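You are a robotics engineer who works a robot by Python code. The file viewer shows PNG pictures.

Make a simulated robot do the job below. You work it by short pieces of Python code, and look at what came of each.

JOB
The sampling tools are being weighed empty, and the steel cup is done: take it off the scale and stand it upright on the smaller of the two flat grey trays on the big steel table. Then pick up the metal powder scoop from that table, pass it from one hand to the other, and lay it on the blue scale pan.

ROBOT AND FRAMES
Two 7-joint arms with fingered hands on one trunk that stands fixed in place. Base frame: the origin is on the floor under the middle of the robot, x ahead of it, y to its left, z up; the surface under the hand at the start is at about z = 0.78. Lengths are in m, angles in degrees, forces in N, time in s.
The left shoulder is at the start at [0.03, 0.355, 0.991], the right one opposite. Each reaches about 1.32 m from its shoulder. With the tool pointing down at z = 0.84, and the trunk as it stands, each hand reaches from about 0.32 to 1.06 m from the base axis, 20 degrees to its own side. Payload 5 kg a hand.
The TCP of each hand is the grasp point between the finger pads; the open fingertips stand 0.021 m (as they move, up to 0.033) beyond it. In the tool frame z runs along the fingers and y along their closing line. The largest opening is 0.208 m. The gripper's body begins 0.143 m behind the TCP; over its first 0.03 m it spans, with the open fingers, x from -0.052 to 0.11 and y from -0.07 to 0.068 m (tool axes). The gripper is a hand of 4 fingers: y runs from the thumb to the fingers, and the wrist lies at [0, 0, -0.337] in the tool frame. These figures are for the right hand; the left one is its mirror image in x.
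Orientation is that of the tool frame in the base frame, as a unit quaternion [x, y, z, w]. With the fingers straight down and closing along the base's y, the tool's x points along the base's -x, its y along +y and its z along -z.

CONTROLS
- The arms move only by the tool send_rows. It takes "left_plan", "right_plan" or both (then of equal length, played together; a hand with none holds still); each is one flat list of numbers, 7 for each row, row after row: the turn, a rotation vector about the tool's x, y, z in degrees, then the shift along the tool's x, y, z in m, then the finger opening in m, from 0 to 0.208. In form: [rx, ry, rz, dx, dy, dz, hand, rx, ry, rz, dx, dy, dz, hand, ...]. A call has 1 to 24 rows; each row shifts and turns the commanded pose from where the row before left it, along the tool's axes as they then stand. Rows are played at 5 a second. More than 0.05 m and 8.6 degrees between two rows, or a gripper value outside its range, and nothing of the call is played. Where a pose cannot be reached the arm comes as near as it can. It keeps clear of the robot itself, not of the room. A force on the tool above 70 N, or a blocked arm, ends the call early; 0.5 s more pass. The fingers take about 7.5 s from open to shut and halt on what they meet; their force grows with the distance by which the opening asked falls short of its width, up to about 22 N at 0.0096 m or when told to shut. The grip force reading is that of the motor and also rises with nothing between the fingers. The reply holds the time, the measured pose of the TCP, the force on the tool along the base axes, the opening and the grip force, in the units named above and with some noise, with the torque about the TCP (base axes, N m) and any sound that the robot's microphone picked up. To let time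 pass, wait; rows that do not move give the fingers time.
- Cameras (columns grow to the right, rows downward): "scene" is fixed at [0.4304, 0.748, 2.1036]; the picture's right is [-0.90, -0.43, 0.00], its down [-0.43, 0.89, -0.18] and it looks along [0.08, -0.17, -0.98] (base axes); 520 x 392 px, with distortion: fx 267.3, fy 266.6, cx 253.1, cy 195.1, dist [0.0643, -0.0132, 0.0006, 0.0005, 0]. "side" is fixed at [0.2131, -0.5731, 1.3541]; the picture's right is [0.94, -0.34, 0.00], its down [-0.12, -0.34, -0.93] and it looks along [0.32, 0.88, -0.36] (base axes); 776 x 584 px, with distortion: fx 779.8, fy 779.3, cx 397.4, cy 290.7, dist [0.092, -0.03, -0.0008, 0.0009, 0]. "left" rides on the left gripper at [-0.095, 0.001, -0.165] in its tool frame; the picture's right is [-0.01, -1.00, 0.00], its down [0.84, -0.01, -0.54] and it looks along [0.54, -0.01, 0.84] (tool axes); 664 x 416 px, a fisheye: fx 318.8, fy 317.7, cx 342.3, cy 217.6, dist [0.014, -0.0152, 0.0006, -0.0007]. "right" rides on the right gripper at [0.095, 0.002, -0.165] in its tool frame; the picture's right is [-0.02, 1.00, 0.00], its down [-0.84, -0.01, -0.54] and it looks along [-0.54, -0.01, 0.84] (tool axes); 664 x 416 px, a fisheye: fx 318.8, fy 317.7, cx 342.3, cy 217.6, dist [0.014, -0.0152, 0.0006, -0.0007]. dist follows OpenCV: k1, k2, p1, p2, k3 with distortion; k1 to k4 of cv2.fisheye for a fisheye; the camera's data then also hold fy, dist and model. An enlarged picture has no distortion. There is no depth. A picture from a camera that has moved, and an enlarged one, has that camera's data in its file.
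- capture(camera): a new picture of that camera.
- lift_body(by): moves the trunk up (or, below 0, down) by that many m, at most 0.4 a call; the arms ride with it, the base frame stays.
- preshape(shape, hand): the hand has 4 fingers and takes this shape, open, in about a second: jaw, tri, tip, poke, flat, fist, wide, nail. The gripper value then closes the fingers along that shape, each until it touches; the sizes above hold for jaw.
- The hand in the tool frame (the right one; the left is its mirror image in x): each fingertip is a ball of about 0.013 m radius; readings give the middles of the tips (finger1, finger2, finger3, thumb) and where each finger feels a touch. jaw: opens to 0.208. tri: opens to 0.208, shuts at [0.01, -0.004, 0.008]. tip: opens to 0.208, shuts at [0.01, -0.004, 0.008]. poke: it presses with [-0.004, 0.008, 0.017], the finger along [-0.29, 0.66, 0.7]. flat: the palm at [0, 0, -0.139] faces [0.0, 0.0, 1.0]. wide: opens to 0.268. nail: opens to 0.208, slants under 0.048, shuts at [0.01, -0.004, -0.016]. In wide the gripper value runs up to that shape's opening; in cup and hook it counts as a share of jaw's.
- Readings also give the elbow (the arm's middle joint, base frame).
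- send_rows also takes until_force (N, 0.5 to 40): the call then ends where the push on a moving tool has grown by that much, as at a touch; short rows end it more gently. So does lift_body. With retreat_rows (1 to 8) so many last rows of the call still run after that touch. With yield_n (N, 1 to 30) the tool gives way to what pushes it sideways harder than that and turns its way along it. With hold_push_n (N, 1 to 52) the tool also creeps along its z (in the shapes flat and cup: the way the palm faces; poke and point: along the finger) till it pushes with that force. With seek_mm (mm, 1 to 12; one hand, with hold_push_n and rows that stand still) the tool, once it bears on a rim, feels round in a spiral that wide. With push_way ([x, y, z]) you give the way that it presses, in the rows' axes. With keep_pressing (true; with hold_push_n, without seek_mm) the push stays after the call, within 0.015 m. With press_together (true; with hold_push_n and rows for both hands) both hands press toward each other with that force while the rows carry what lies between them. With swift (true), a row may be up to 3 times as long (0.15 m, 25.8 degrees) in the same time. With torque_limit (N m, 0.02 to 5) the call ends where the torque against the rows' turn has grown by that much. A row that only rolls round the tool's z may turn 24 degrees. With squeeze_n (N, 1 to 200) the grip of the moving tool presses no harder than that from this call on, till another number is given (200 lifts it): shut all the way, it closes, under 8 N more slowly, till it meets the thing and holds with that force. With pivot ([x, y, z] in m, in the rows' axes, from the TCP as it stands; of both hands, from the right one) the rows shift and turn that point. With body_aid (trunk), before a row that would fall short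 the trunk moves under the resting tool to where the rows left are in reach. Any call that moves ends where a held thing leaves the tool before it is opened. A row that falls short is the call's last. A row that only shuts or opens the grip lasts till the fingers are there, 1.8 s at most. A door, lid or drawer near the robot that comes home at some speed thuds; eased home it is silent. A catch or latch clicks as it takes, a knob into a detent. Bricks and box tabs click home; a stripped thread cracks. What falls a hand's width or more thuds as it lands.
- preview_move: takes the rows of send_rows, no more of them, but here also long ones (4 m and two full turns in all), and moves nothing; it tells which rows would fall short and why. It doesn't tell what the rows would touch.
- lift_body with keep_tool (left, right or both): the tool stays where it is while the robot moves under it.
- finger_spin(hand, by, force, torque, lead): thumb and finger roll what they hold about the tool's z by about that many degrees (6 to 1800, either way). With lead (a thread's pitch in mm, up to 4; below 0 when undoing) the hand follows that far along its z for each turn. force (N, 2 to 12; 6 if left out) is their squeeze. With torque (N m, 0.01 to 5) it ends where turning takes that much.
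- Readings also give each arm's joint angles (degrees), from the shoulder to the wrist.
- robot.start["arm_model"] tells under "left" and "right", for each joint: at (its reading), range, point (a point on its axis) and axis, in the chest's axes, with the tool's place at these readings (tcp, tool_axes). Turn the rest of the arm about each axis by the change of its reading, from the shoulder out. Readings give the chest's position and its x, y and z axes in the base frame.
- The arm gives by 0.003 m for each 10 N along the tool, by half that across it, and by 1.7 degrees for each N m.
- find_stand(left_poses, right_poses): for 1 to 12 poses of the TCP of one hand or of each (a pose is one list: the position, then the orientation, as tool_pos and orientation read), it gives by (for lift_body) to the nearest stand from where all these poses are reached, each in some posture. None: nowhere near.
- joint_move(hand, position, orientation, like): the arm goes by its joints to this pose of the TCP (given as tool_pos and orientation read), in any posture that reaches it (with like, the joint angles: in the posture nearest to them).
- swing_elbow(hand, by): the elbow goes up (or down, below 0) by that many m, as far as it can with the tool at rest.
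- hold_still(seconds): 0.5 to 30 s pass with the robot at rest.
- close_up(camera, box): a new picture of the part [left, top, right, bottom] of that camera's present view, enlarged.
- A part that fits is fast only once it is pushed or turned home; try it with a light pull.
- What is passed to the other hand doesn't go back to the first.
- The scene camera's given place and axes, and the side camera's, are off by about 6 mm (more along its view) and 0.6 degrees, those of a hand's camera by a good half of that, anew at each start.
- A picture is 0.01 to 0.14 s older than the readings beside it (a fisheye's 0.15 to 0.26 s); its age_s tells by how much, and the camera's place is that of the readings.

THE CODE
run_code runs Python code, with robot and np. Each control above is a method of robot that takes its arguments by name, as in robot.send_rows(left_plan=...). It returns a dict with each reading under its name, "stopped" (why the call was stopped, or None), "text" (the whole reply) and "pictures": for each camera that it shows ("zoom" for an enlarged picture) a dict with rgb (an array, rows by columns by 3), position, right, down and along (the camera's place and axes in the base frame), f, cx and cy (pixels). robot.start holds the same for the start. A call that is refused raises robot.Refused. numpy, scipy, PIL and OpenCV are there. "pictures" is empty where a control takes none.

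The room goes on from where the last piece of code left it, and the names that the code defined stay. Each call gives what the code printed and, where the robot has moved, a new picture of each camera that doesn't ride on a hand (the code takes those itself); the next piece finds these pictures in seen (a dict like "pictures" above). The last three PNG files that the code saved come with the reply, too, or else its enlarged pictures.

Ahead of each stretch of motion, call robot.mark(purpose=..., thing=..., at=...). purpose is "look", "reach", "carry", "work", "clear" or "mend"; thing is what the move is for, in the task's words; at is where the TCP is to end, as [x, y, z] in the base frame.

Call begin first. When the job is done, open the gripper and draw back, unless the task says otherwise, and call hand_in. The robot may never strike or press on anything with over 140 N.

Request:
begin()

```text
The code runs in /workdir/runs/start0.
time_s: 0.0
left_tool_pos: [0.5614, 0.6457, 1.11]
left_orientation: [-0.217, 0.976, 0.0, 0.0]
left_force: [-0.8, -0.6, 0.1]
left_moment: [0.01, -0.05, 0.0]
left_grip_width: 0.2079
left_finger_force: 0.0
left_shape: jaw
left_fingertips: [[-0.0288, 0.1171, 0.0079], [0.0294, 0.1174, 0.0081], [0.0285, -0.1166, 0.0078], [-0.0294, -0.1171, 0.008]]
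left_joint angles: [-5.6, 131.4, 23.5, 87.8, -48.6, 101.3, -51.1]
left_elbow: [0.1104, 0.7276, 1.3316]
right_tool_pos: [0.6758, -0.0008, 1.0595]
right_orientation: [-0.217, 0.976, 0.0, 0.0]
right_force: [-0.6, 0.4, 0.0]
right_moment: [0.01, 0.01, 0.03]
right_grip_width: 0.2075
right_finger_force: 0.0
right_shape: jaw
right_fingertips: [[0.0289, 0.1161, 0.009], [-0.0289, 0.1154, 0.0088], [-0.0298, -0.1155, 0.009], [0.0283, -0.1172, 0.0081]]
right_joint angles: [116.4, 8.1, -77.1, 71.1, -71.1, 112.2, 134.4]
right_elbow: [0.4915, -0.3911, 1.2084]
trunk travel left (down, up): [-0.369, 0.252]
chest position: [0.0088, 0.0005, 0.9909]
chest axes: [[0.9993, 0.0, -0.0387], [0.0, 1.0, 0.0], [0.0387, 0.0, 0.9993]]
at 0 s; pictures: scene, side
```

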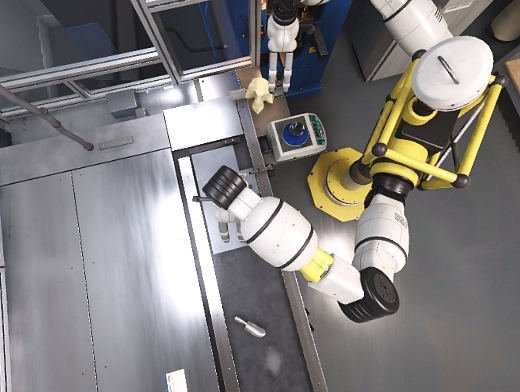

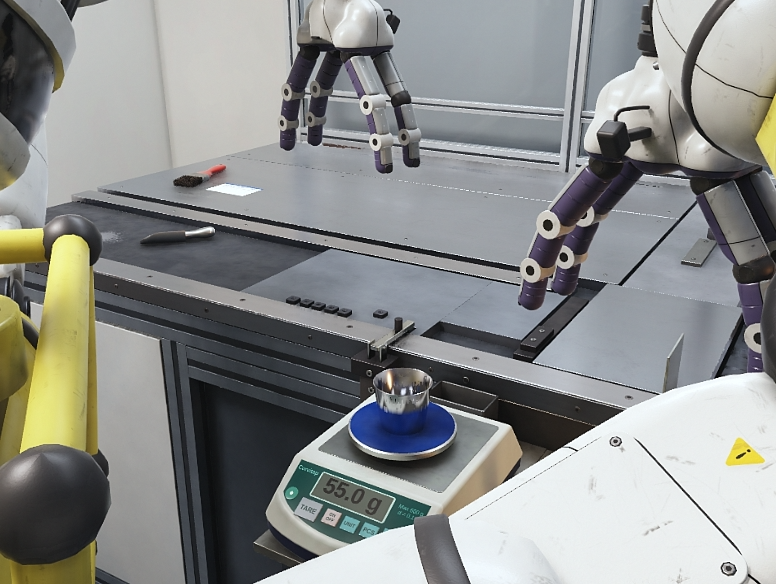

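```python
from PIL import Image
import cv2
print(robot.start.keys())
for k,v in robot.start['pictures'].items():
    print(k,{a:b for a,b in v.items() if a!='rgb'})
print(robot.start['arm_model'])
P0={}
for c in ['scene','side','left','right']:
    r=robot.capture(camera=c)
    P0[c]=r['pictures'][c]
    print(c,{a:b for a,b in P0[c].items() if a!='rgb'})
def save(p,name,s=1):
    im=Image.fromarray(np.asarray(p['rgb'] if isinstance(p,dict) else p).astype(np.uint8))
    if s!=1: im=im.resize((int(im.width*s),int(im.height*s)),Image.LANCZOS)
    im.save(name)
save(P0['scene'],'scene.png',2.5);save(P0['left'],'left.png',2);save(P0['right'],'right.png',2)
```

```text
dict_keys(['stopped', 'text', 'time_s', 'left_tool_pos', 'left_orientation', 'left_force', 'left_moment', 'left_grip_width', 'left_finger_force', 'left_shape', 'left_fingertips', 'left_joint angles', 'left_elbow', 'right_tool_pos', 'right_orientation', 'right_force', 'right_moment', 'right_grip_width', 'right_finger_force', 'right_shape', 'right_fingertips', 'right_joint angles', 'right_elbow', 'trunk travel left (down, up)', 'chest position', 'chest axes', 'pictures', 'arm_model'])
scene {'position': array([0.4304, 0.748 , 2.1036]), 'right': array([-0.901 , -0.4338,  0.    ]), 'down': array([-0.4264,  0.8855, -0.1846]), 'along': array([ 0.0801, -0.1663, -0.9828]), 'f': 267.3, 'cx': 253.1, 'cy': 195.1, 'fy': 266.6, 'dist': array([ 0.0643, -0.0132,  0.0006,  0.0005,  0.    ]), 'model': 'radial', 'age_s': 0.092}
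right {'position': array([ 0.5883, -0.0376,  1.224 ]), 'right': array([-4.109e-01,  9.117e-01,  5.000e-04]), 'down': array([0.768 , 0.3459, 0.539 ]), 'along': array([ 0.4912,  0.2218, -0.8424]), 'f': 318.8, 'cx': 342.3, 'cy': 217.6, 'fy': 317.7, 'dist': array([ 0.014 , -0.0152,  0.0006, -0.0007]), 'model': 'fisheye', 'age_s': 0.221}
left {'position': array([0.6477, 0.6865, 1.2728]), 'right': array([ 4.379e-01, -8.990e-01, -3.000e-04]), 'down': array([-0.7577, -0.3693,  0.5381]), 'along': array([-0.4838, -0.2355, -0.8429]), 'f': 318.8, 'cx': 342.3, 'cy': 217.6, 'fy': 317.7, 'dist': array([ 0.014 , -0.0152,  0.0006, -0.0007]), 'model': 'fisheye', 'age_s': 0.172}
side {'position': array([ 0.2131, -0.5731,  1.3541]), 'right': array([ 0.9409, -0.3386,  0.    ]), 'down': array([-0.1232, -0.3424, -0.9314]), 'along': array([ 0.3154,  0.8764, -0.3639]), 'f': 779.8, 'cx': 397.4, 'cy': 290.7, 'fy': 779.3, 'dist': array([ 0.092 , -0.03  , -0.0008,  0.0009,  0.    ]), 'model': 'radial', 'age_s': 0.073}
{'left': {'at': [-5.64, 131.4, 23.47, 87.8, -48.64, 101.27, -51.1], 'range': [[-66.0, 170.0], [-23.0, 147.0], [-147.0, 147.0], [2.0, 144.0], [-164.0, 164.0], [-115.0, 115.0], [-172.0, 172.0]], 'point': [[0.02, 0.2686, 0.0], [0.02, 0.3553, 0.0], [0.03, 0.47, 0.1006], [0.0882, 0.7278, 0.3431], [0.2314, 0.7207, 0.4022], [0.5333, 0.6457, 0.4765], [0.5354, 0.6457, 0.4215]], 'axis': [[0.0, -1.0, 0.0], [0.9952, 0.0, -0.0983], [-0.065, -0.7501, -0.6582], [0.3288, 0.6066, -0.7238], [-0.944, 0.2344, -0.2323], [0.2389, 0.971, 0.0094], [-0.0388, -0.0001, 0.9992]], 'slides': [False, False, False, False, False, False, False], 'tcp': [0.5464, 0.6458, 0.1396], 'tool_axes': [[-0.9051, -0.4237, -0.0352], [-0.4234, 0.9058, -0.0163], [0.0388, 0.0001, -0.9992]]}, 'right': {'at': [116.43, 8.14, -77.06, 71.14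, -71.1, 112.21, 134.44], 'range': [[-66.0, 170.0], [-23.0, 147.0], [-147.0, 147.0], [2.0, 144.0], [-164.0, 164.0], [-115.0, 115.0], [-172.0, 172.0]], 'point': [[0.02, -0.2686, 0.0], [0.02, -0.3553, 0.0], [0.1556, -0.377, 0.0674], [0.4727, -0.3916, 0.2342], [0.5501, -0.2776, 0.3053], [0.649, -0.0002, 0.4301], [0.6511, -0.0002, 0.3752]], 'axis': [[0.0, -1.0, 0.0], [0.445, 0.0, -0.8955], [0.8865, -0.1416, 0.4405], [-0.4621, -0.2216, 0.8587], [0.3092, 0.8672, 0.3902], [-0.9361, 0.35, -0.0362], [0.0386, 0.0, -0.9993]], 'slides': [False, False, False, False, False, False, False], 'tcp': [0.662, -0.0003, 0.0932], 'tool_axes': [[-0.9051, -0.4237, -0.0349], [-0.4234, 0.9058, -0.0164], [0.0386, 0.0, -0.9993]]}}
scene {'position': array([0.4304, 0.748 , 2.1036]), 'right': array([-0.901 , -0.4338,  0.    ]), 'down': array([-0.4264,  0.8855, -0.1846]), 'along': array([ 0.0801, -0.1663, -0.9828]), 'f': 267.3, 'cx': 253.1, 'cy': 195.1, 'fy': 266.6, 'dist': array([ 0.0643, -0.0132,  0.0006,  0.0005,  0.    ]), 'model': 'radial', 'age_s': 0.092}
side {'position': array([ 0.2131, -0.5731,  1.3541]), 'right': array([ 0.9409, -0.3386,  0.    ]), 'down': array([-0.1232, -0.3424, -0.9314]), 'along': array([ 0.3154,  0.8764, -0.3639]), 'f': 779.8, 'cx': 397.4, 'cy': 290.7, 'fy': 779.3, 'dist': array([ 0.092 , -0.03  , -0.0008,  0.0009,  0.    ]), 'model': 'radial', 'age_s': 0.073}
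left {'position': array([0.6477, 0.6865, 1.2728]), 'right': array([ 4.379e-01, -8.990e-01, -3.000e-04]), 'down': array([-0.7577, -0.3693,  0.5381]), 'along': array([-0.4838, -0.2355, -0.8429]), 'f': 318.8, 'cx': 342.3, 'cy': 217.6, 'fy': 317.7, 'dist': array([ 0.014 , -0.0152,  0.0006, -0.0007]), 'model': 'fisheye', 'age_s': 0.172}
right {'position': array([ 0.5883, -0.0376,  1.224 ]), 'right': array([-4.109e-01,  9.117e-01,  5.000e-04]), 'down': array([0.768 , 0.3459, 0.539 ]), 'along': array([ 0.4912,  0.2218, -0.8424]), 'f': 318.8, 'cx': 342.3, 'cy': 217.6, 'fy': 317.7, 'dist': array([ 0.014 , -0.0152,  0.0006, -0.0007]), 'model': 'fisheye', 'age_s': 0.221}
at 0 s; pictures: scene.png, left.png, right.png
```

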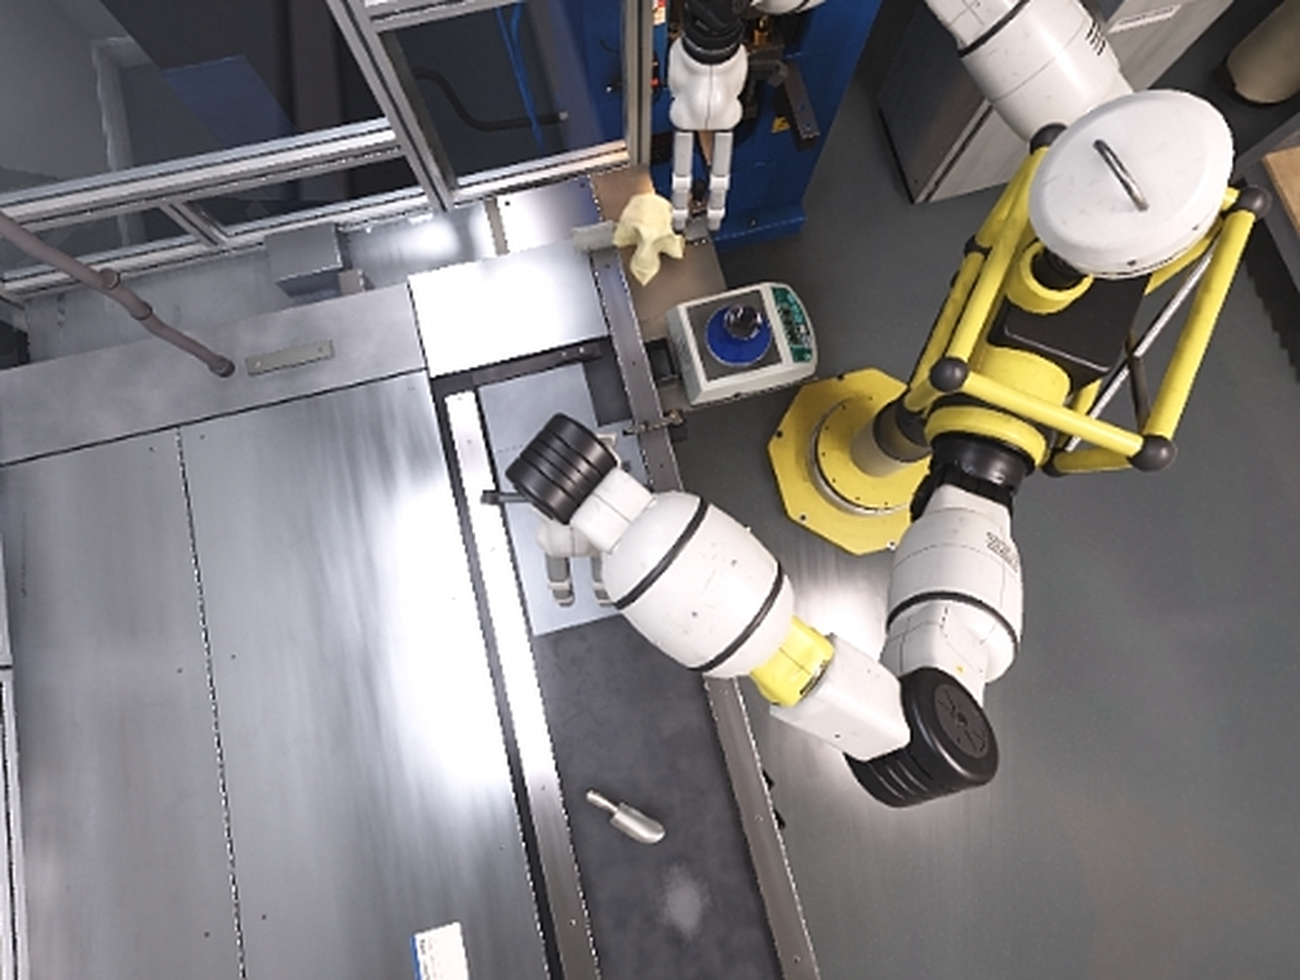

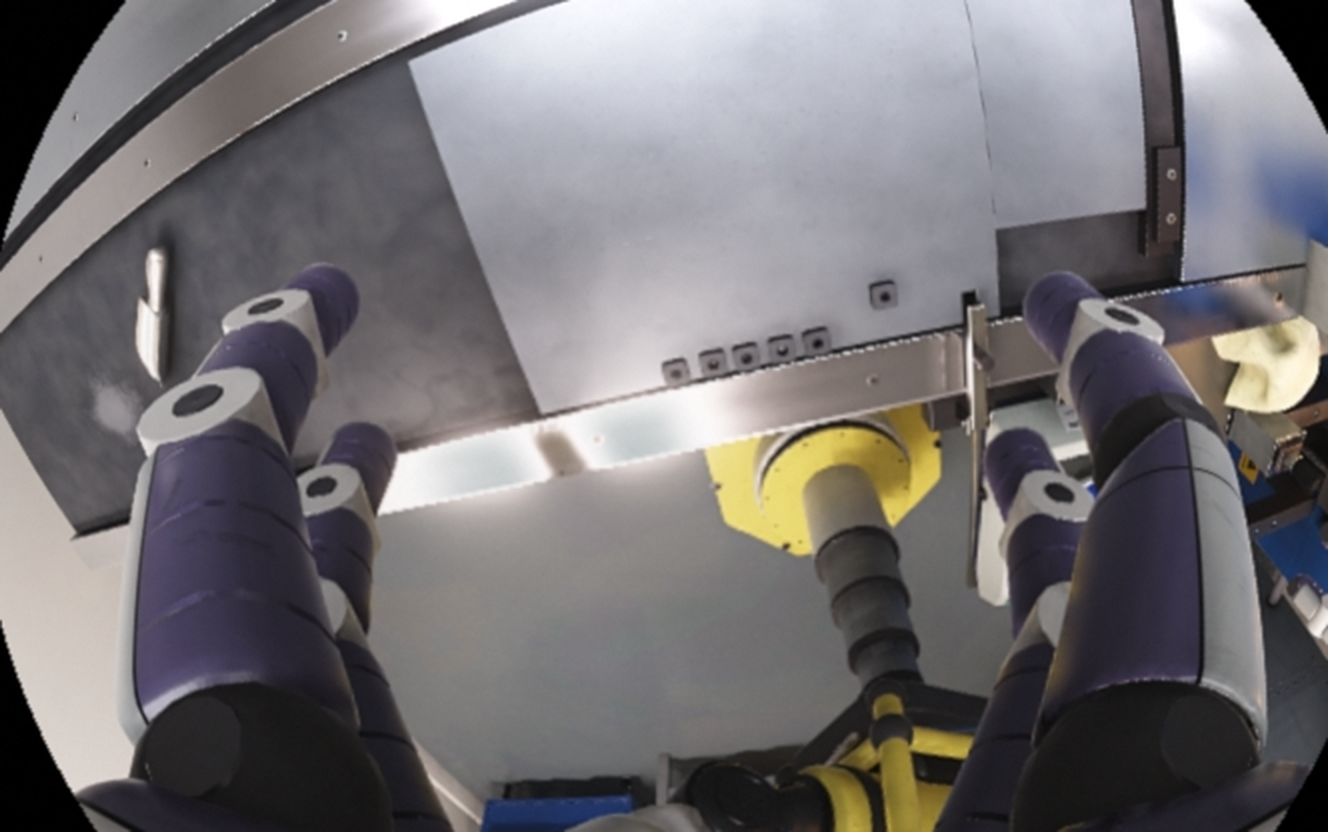

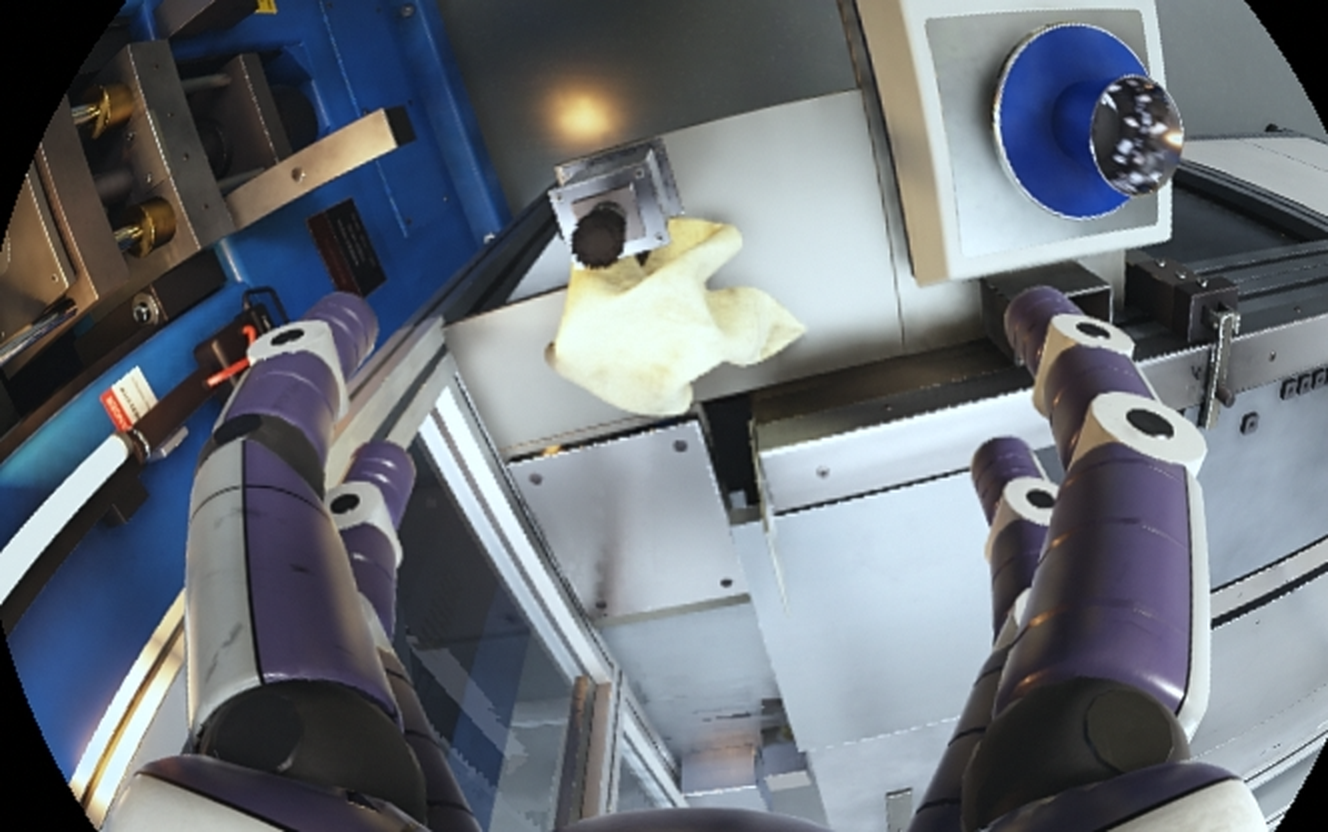

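```python
def zoom(cam,box,name=None):
    r=robot.close_up(camera=cam,box=box)
    p=r['pictures']['zoom']
    if name: save(p,name)
    return p
z1=zoom('side',[230,200,776,460],'z1.png')
z2=zoom('scene',[140,70,340,270],'z2.png')
print({a:b for a,b in z1.items() if a!='rgb'},z1['rgb'].shape)
print({a:b for a,b in z2.items() if a!='rgb'},z2['rgb'].shape)
save(P0['side'],'side.png',2)
```

```text
{'position': array([ 0.2131, -0.5731,  1.3541]), 'right': array([ 0.9409, -0.3386,  0.    ]), 'down': array([-0.1232, -0.3424, -0.9314]), 'along': array([ 0.3154,  0.8764, -0.3639]), 'f': 1125.4, 'cx': 240.6, 'cy': 235.3, 'age_s': 0.073} (584, 776, 3)
{'position': array([0.4304, 0.748 , 2.1036]), 'right': array([-0.901 , -0.4338,  0.    ]), 'down': array([-0.4264,  0.8855, -0.1846]), 'along': array([ 0.0801, -0.1663, -0.9828]), 'f': 527.1, 'cx': 285.3, 'cy': 244.3, 'age_s': 0.092} (392, 520, 3)
at 0 s; pictures: z1.png, z2.png, side.png
```

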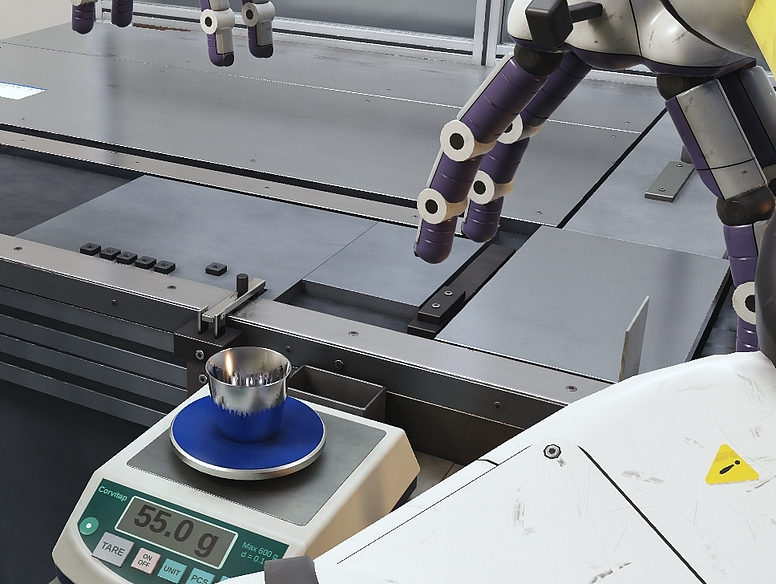

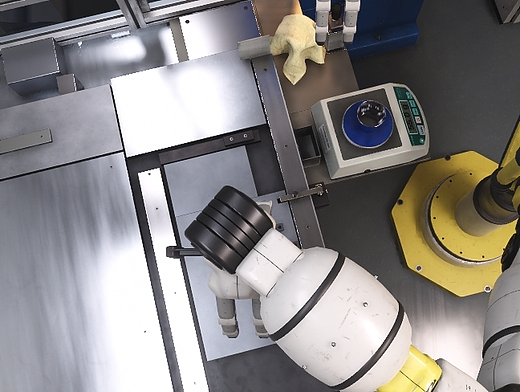

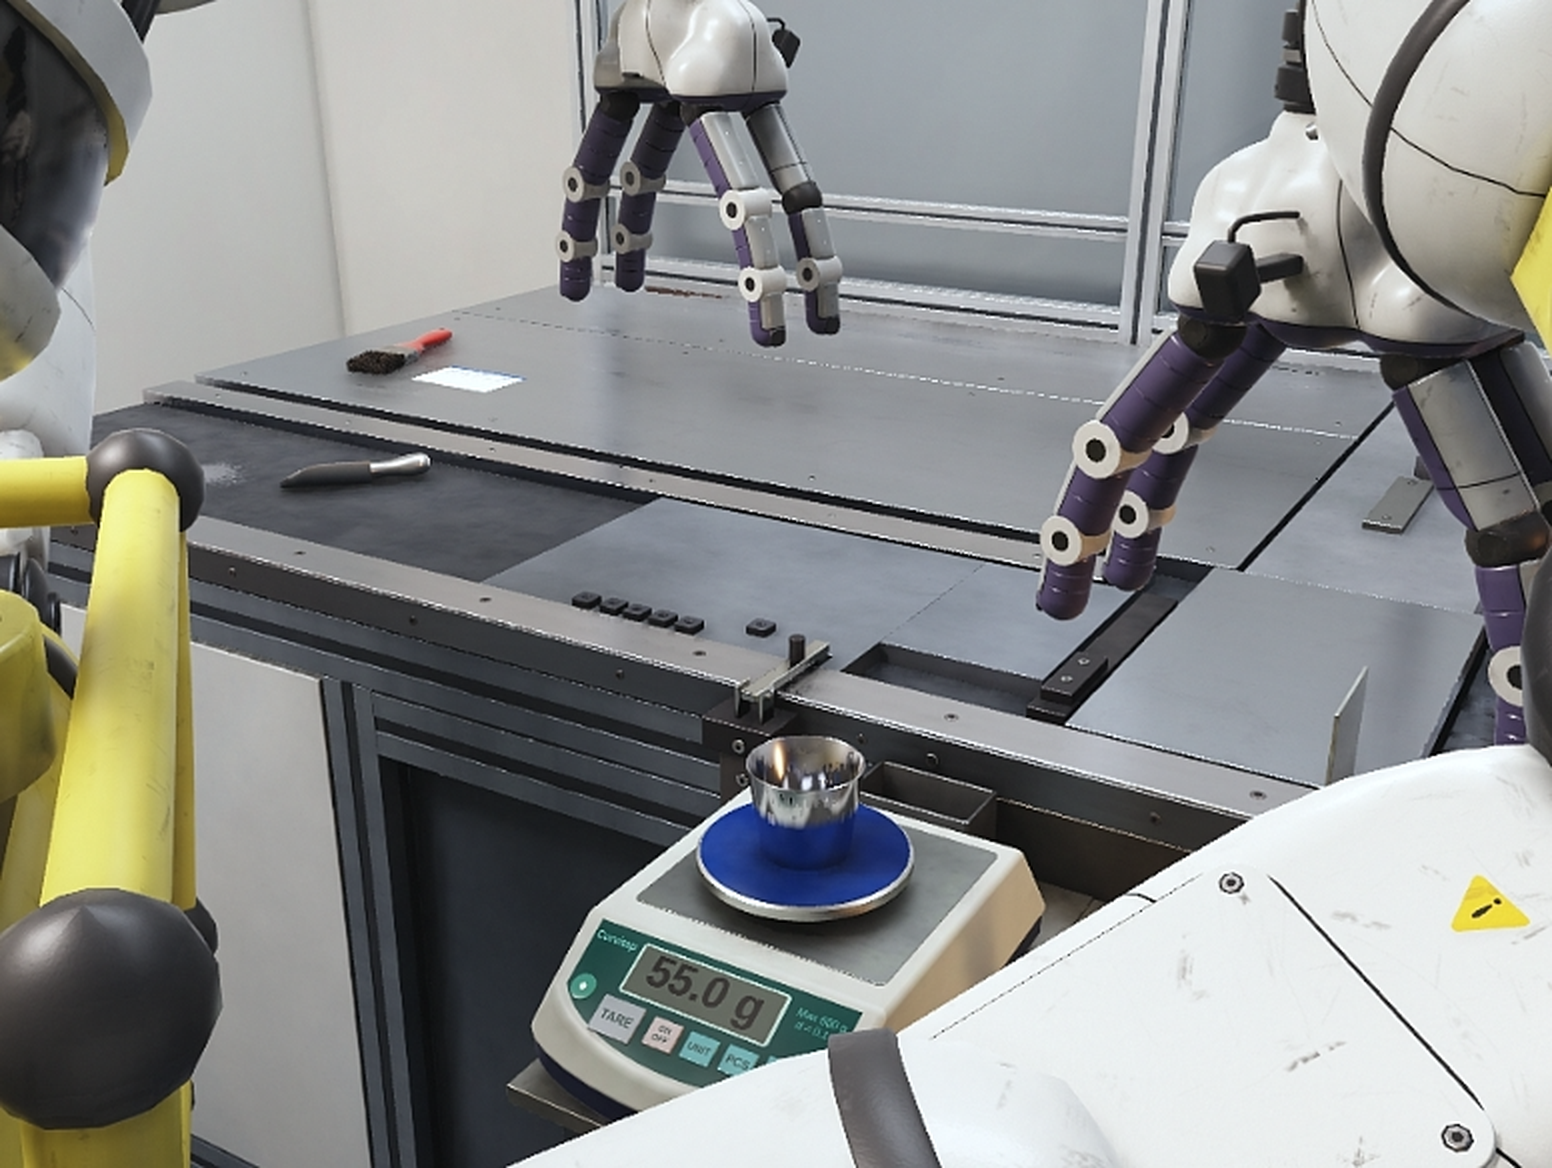

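```python
from scipy.spatial.transform import Rotation as Rot
def Kof(p): return np.array([[p['f'],0,p['cx']],[0,p.get('fy',p['f']),p['cy']],[0,0,1]],float)
def Rof(p):
    M=np.stack([p['right'],p['down'],p['along']],1).astype(float)
    U,_,Vt=np.linalg.svd(M); return U@Vt
def ray(p,uv):
    pt=np.array([[uv]],float); K=Kof(p)
    if 'dist' in p and p.get('model')=='fisheye':
        x=(uv[0]-K[0,2])/K[0,0];y=(uv[1]-K[1,2])/K[1,1];td=np.hypot(x,y);k=p['dist'];t=td
        for _ in range(30): t=td/(1+k[0]*t**2+k[1]*t**4+k[2]*t**6+k[3]*t**8)
        d=np.array([np.sin(t)*x/max(td,1e-9),np.sin(t)*y/max(td,1e-9),np.cos(t)])
    elif 'dist' in p:
        n=cv2.undistortPoints(pt,K,np.array(p['dist'],float))[0,0]; d=np.array([n[0],n[1],1])
    else:
        d=np.array([(uv[0]-K[0,2])/K[0,0],(uv[1]-K[1,2])/K[1,1],1])
    d=Rof(p)@d
    return np.array(p['position'],float),d/np.linalg.norm(d)
def proj(p,X):
    X=np.atleast_2d(np.array(X,float)); c=(X-np.array(p['position']))@Rof(p); K=Kof(p)
    if 'dist' in p and p.get('model')=='fisheye':
        r=np.hypot(c[:,0],c[:,1]);t=np.arctan2(r,c[:,2]);k=p['dist'];td=t*(1+k[0]*t**2+k[1]*t**4+k[2]*t**6+k[3]*t**8)
        return np.stack([K[0,0]*td*c[:,0]/r+K[0,2],K[1,1]*td*c[:,1]/r+K[1,2]],1)
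    if 'dist' in p:
        return cv2.projectPoints(c,np.zeros(3),np.zeros(3),K,np.array(p['dist'],float))[0][:,0]
    return np.stack([K[0,0]*c[:,0]/c[:,2]+K[0,2],K[1,1]*c[:,1]/c[:,2]+K[1,2]],1)
def tri(*obs):
    A=np.zeros((3,3));b=np.zeros(3);rs=[ray(p,uv) for p,uv in obs]
    for o,d in rs:
        M=np.eye(3)-np.outer(d,d);A+=M;b+=M@o
    X=np.linalg.solve(A,b)
    return X,[float(np.linalg.norm(np.cross(X-o,d))) for o,d in rs]
def onz(p,uv,z):
    o,d=ray(p,uv); return o+d*(z-o[2])/d[2]
np.set_printoptions(precision=4,suppress=True)
zc_side=zoom('side',[330,355,480,468]); save(zc_side,'a.png',1.5)
zc_scene=zoom('scene',[255,100,342,166]); save(zc_scene,'b.png',2)
zc_right=zoom('right',[440,0,640,150]); save(zc_right,'c.png',2)
for z in (zc_side,zc_scene,zc_right): print({a:b for a,b in z.items() if a!='rgb'},z['rgb'].shape)
```

```text
{'position': array([ 0.2131, -0.5731,  1.3541]), 'right': array([ 0.9409, -0.3386,  0.    ]), 'down': array([-0.1232, -0.3424, -0.9314]), 'along': array([ 0.3154,  0.8764, -0.3639]), 'f': 4040.2, 'cx': 348.6, 'cy': -332.4, 'age_s': 0.073} (584, 776, 3)
{'position': array([0.4304, 0.748 , 2.1036]), 'right': array([-0.901 , -0.4338,  0.    ]), 'down': array([-0.4264,  0.8855, -0.1846]), 'along': array([ 0.0801, -0.1663, -0.9828]), 'f': 1593.1, 'cx': -8.7, 'cy': 564.3, 'age_s': 0.092} (392, 520, 3)
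{'position': array([ 0.5883, -0.0376,  1.224 ]), 'right': array([-0.4109,  0.9117,  0.0005]), 'down': array([0.768 , 0.3459, 0.539 ]), 'along': array([ 0.4912,  0.2218, -0.8424]), 'f': 345.6, 'cx': -77.2, 'cy': 740.9, 'age_s': 0.221} (664, 664, 3)
at 0 s; pictures: a.png, b.png, c.png
```

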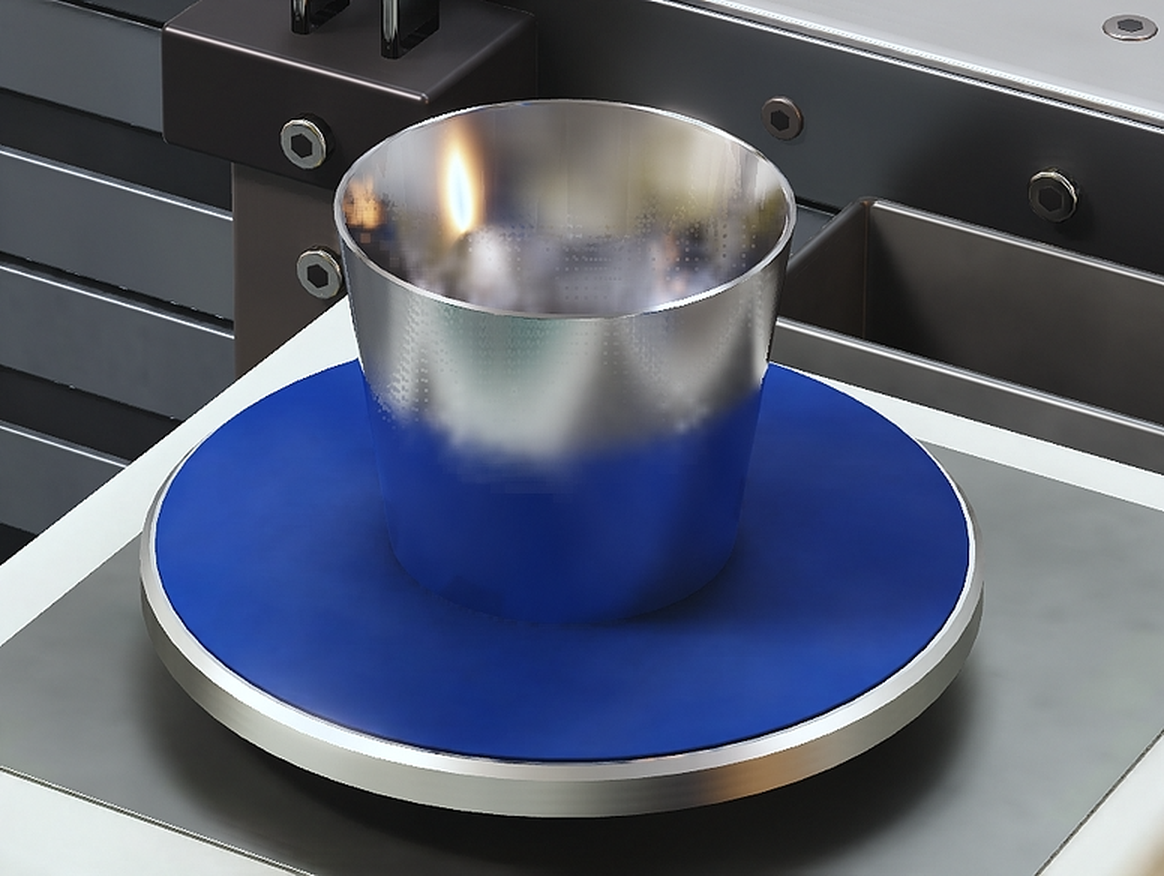

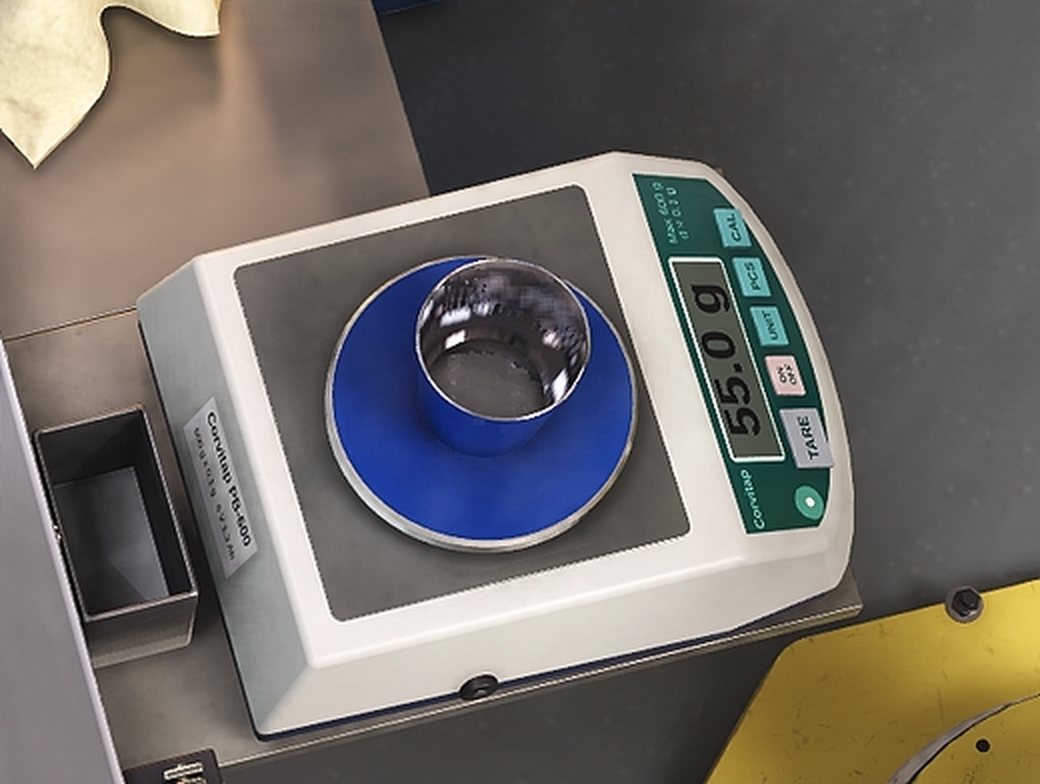

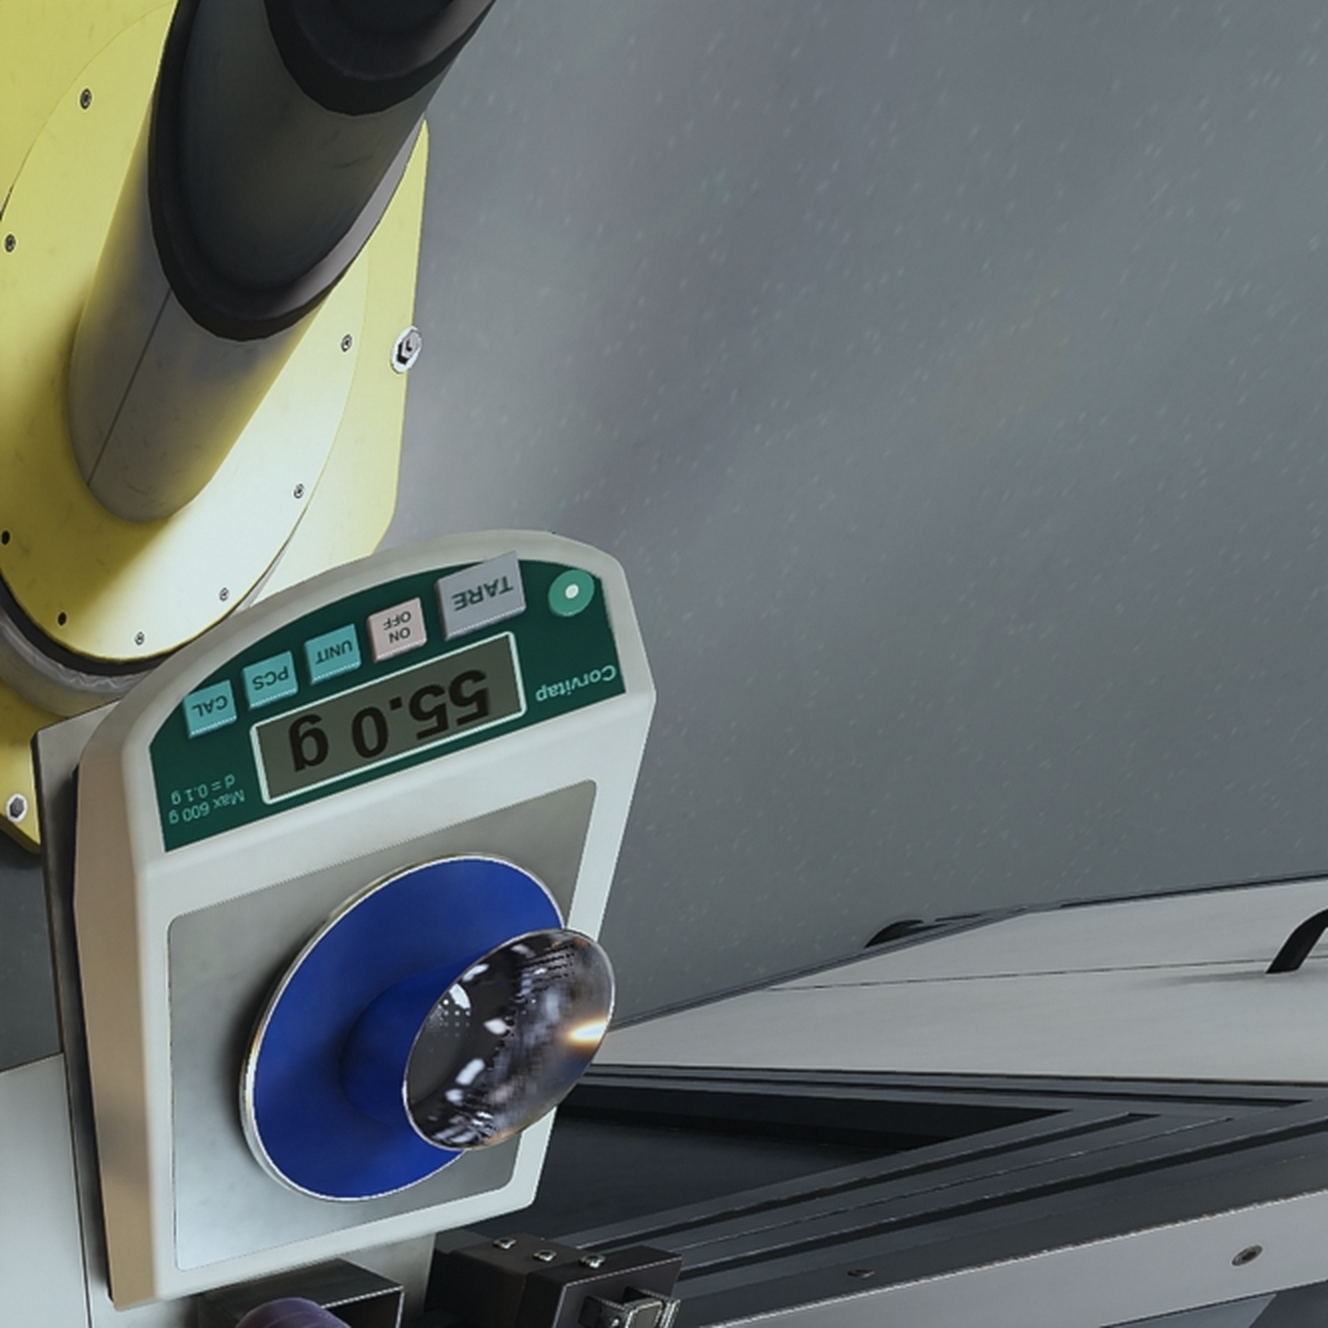

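```python
from scipy.optimize import least_squares
def U(uv,s): return ((uv[0]+.5)/s-.5,(uv[1]+.5)/s-.5)
def fitcirc(obs,x0):
    def res(x):
        out=[]
        for p,s,pts in obs:
            t=np.linspace(0,2*np.pi,1440);C=np.stack([x[0]+x[3]*np.cos(t),x[1]+x[3]*np.sin(t),x[2]+0*t],1)
            for uv in pts:
                X=onz(p,U(uv,s),x[2]); sg=np.sign(np.hypot(X[0]-x[0],X[1]-x[1])-x[3])
                o,d=ray(p,U(uv,s)); out.append(sg*np.min(np.linalg.norm(np.cross(C-o,d),axis=1)))
        return out
    r=least_squares(res,x0,diff_step=1e-3,x_scale=0.01); return r.x,np.array(r.fun)*1000
rim=[(zc_side,1.5,[(334,207),(797,207),(565,98),(575,320)]),(zc_scene,2,[(415,338),(592,340),(500,257),(505,421)]),(zc_right,2,[(402,1085),(615,990),(555,928),(465,1150)])]
pan=[(zc_side,1.5,[(155,545),(970,550),(565,761),(358,360),(770,362)]),(zc_scene,2,[(332,400),(490,541),(632,400),(470,259)]),(zc_right,2,[(254,1085),(355,1198),(470,857),(562,920)])]
for nm,o in (('rim',rim),('pan',pan)):
    print(nm,fitcirc(o,[0.45,0.15,0.9,0.04]))
    for pr in ((0,1),(0,2),(1,2)): print(pr,fitcirc([o[i] for i in pr],[0.45,0.15,0.9,0.04])[0])
zs_side=zoom('side',[115,190,245,287]); save(zs_side,'a.png',1.5)
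zs_scene=zoom('scene',[210,295,297,360]); save(zs_scene,'b.png',2)
zs_left=zoom('left',[40,110,120,200]); save(zs_left,'c.png',2)
for z in (zs_side,zs_scene,zs_left): print({a:b for a,b in z.items() if a!='rgb'},z['rgb'].shape)
```

```text
rim (array([0.4875, 0.1765, 0.9297, 0.0346]), array([-2.1315,  1.6867,  0.7195, -0.3981, -7.5757,  8.3622, -1.9303,
        3.3619,  1.0831, -1.6021, -6.8946,  5.2288]))
(0, 1) [0.4835 0.1743 0.9303 0.0348]
(0, 2) [ 0.4916  0.1822  0.9266 -0.0343]
(1, 2) [0.4863 0.1768 0.928  0.0347]
pan (array([0.4872, 0.1775, 0.8738, 0.0614]), array([-1.9441,  2.401 ,  0.1815, -0.1492,  1.1723, -8.1017,  3.3784,
        8.423 , -2.1921,  0.0897,  5.7472, -6.3762, -2.4616]))
(0, 1) [0.4836 0.1752 0.8753 0.0617]
(0, 2) [0.4914 0.1833 0.8701 0.062 ]
(1, 2) [0.486  0.178  0.8724 0.0614]
{'position': array([ 0.2131, -0.5731,  1.3541]), 'right': array([ 0.9409, -0.3386,  0.    ]), 'down': array([-0.1232, -0.3424, -0.9314]), 'along': array([ 0.3154,  0.8764, -0.3639]), 'f': 4708.1, 'cx': 1689.8, 'cy': 605.1, 'age_s': 0.073} (584, 776, 3)
{'position': array([0.4304, 0.748 , 2.1036]), 'right': array([-0.901 , -0.4338,  0.    ]), 'down': array([-0.4264,  0.8855, -0.1846]), 'along': array([ 0.0801, -0.1663, -0.9828]), 'f': 1614.2, 'cx': 257.7, 'cy': -591.7, 'age_s': 0.092} (392, 520, 3)
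{'position': array([0.6477, 0.6865, 1.2728]), 'right': array([ 0.4379, -0.899 , -0.0003]), 'down': array([-0.7577, -0.3693,  0.5381]), 'along': array([-0.4838, -0.2355, -0.8429]), 'f': 1006.9, 'cx': 1504.6, 'cy': 633.9, 'age_s': 0.172} (664, 664, 3)
at 0 s; pictures: a.png, b.png, c.png
```

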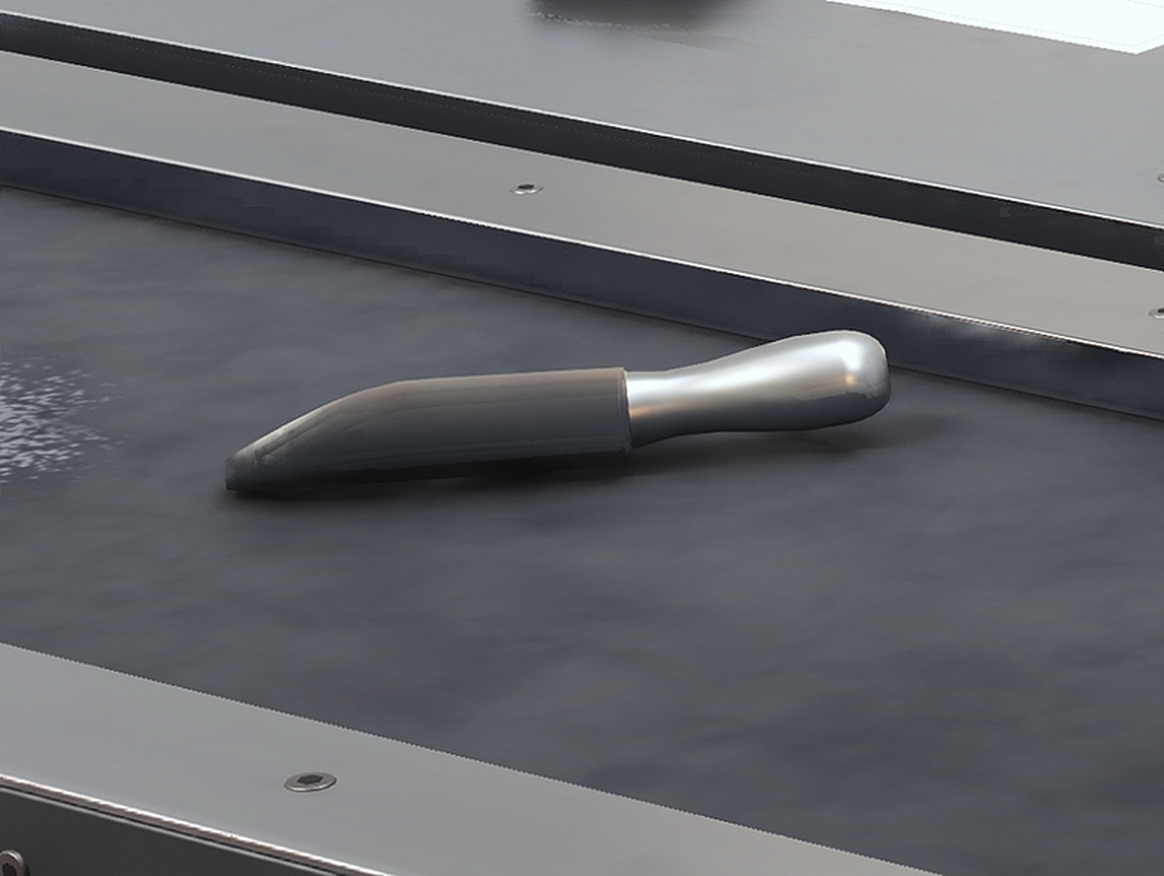

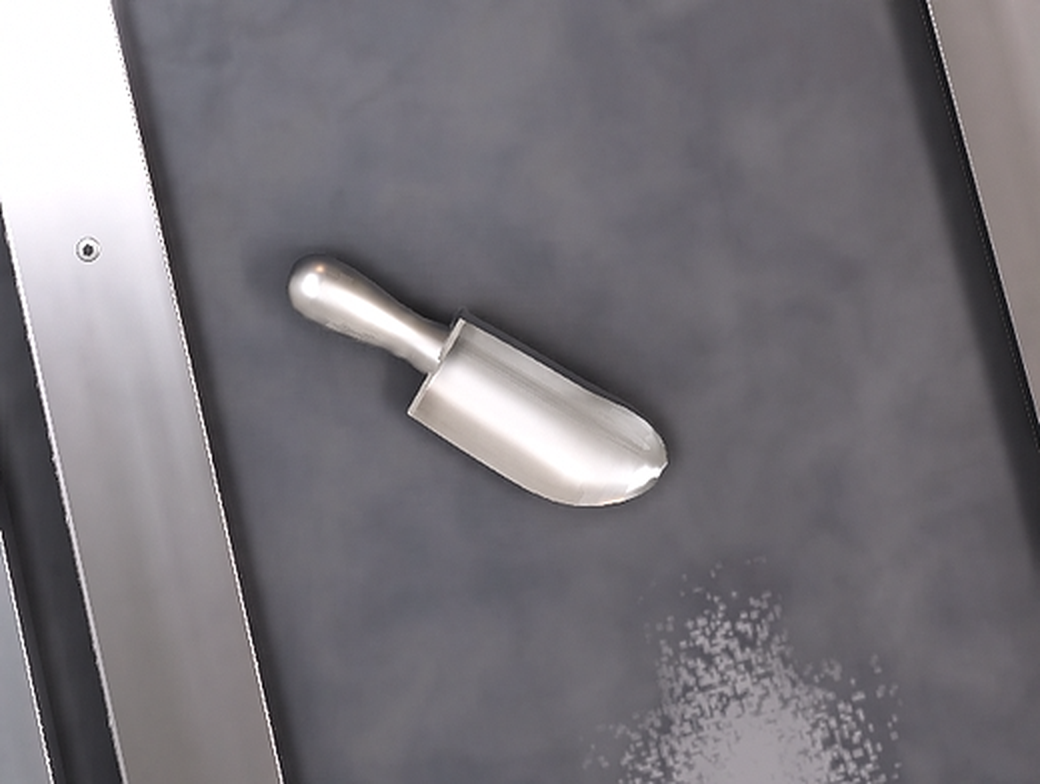

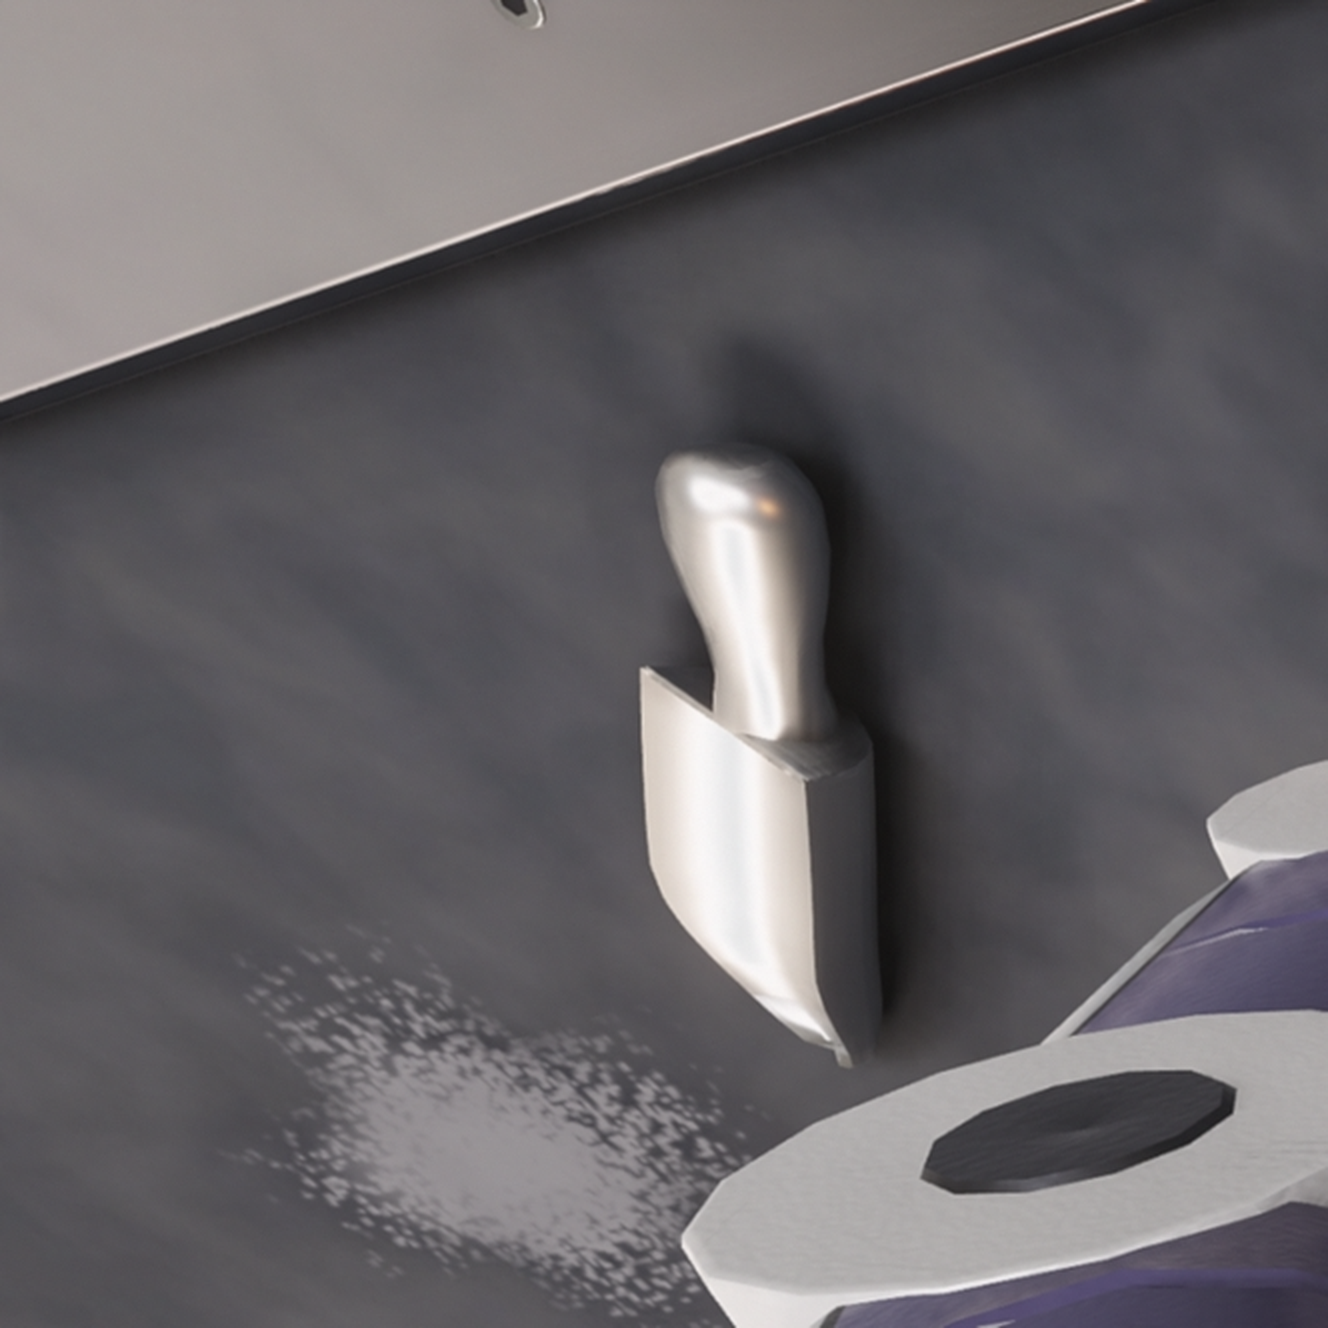

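```python
def T(*o):
    X,e=tri(*[(p,U(uv,s)) for p,s,uv in o]); return X,np.round(np.array(e)*1000,1)
print('near corner',T((zs_side,1.5,(622,368)),(zs_scene,2,(461,319)),(zs_left,2,(806,779))))
print('far corner',T((zs_scene,2,(408,412)),(zs_left,2,(644,668))))
print('tip',T((zs_side,1.5,(226,462)),(zs_scene,2,(660,481)),(zs_left,2,(838,1052))))
print('knob',T((zs_side,1.5,(845,376)),(zs_scene,2,(321,288)),(zs_left,2,(742,520))))
zt_side=zoom('side',[350,235,620,385]); save(zt_side,'a.png',2)
zt_scene=zoom('scene',[175,130,282,210]); save(zt_scene,'b.png',2.5)
zt_left=zoom('left',[400,0,620,210]); save(zt_left,'c.png',2)
```

```text
near corner (array([0.3213, 1.0364, 0.8757]), array([6.8, 9.4, 7.6]))
far corner (array([0.3138, 1.0854, 0.841 ]), array([2.2, 2.2]))
tip (array([0.232 , 1.0568, 0.8556]), array([ 8.2, 10.5,  9.8]))
knob (array([0.3706, 1.0504, 0.8658]), array([ 7.6, 10. ,  6. ]))
at 0 s; pictures: a.png, b.png, c.png
```

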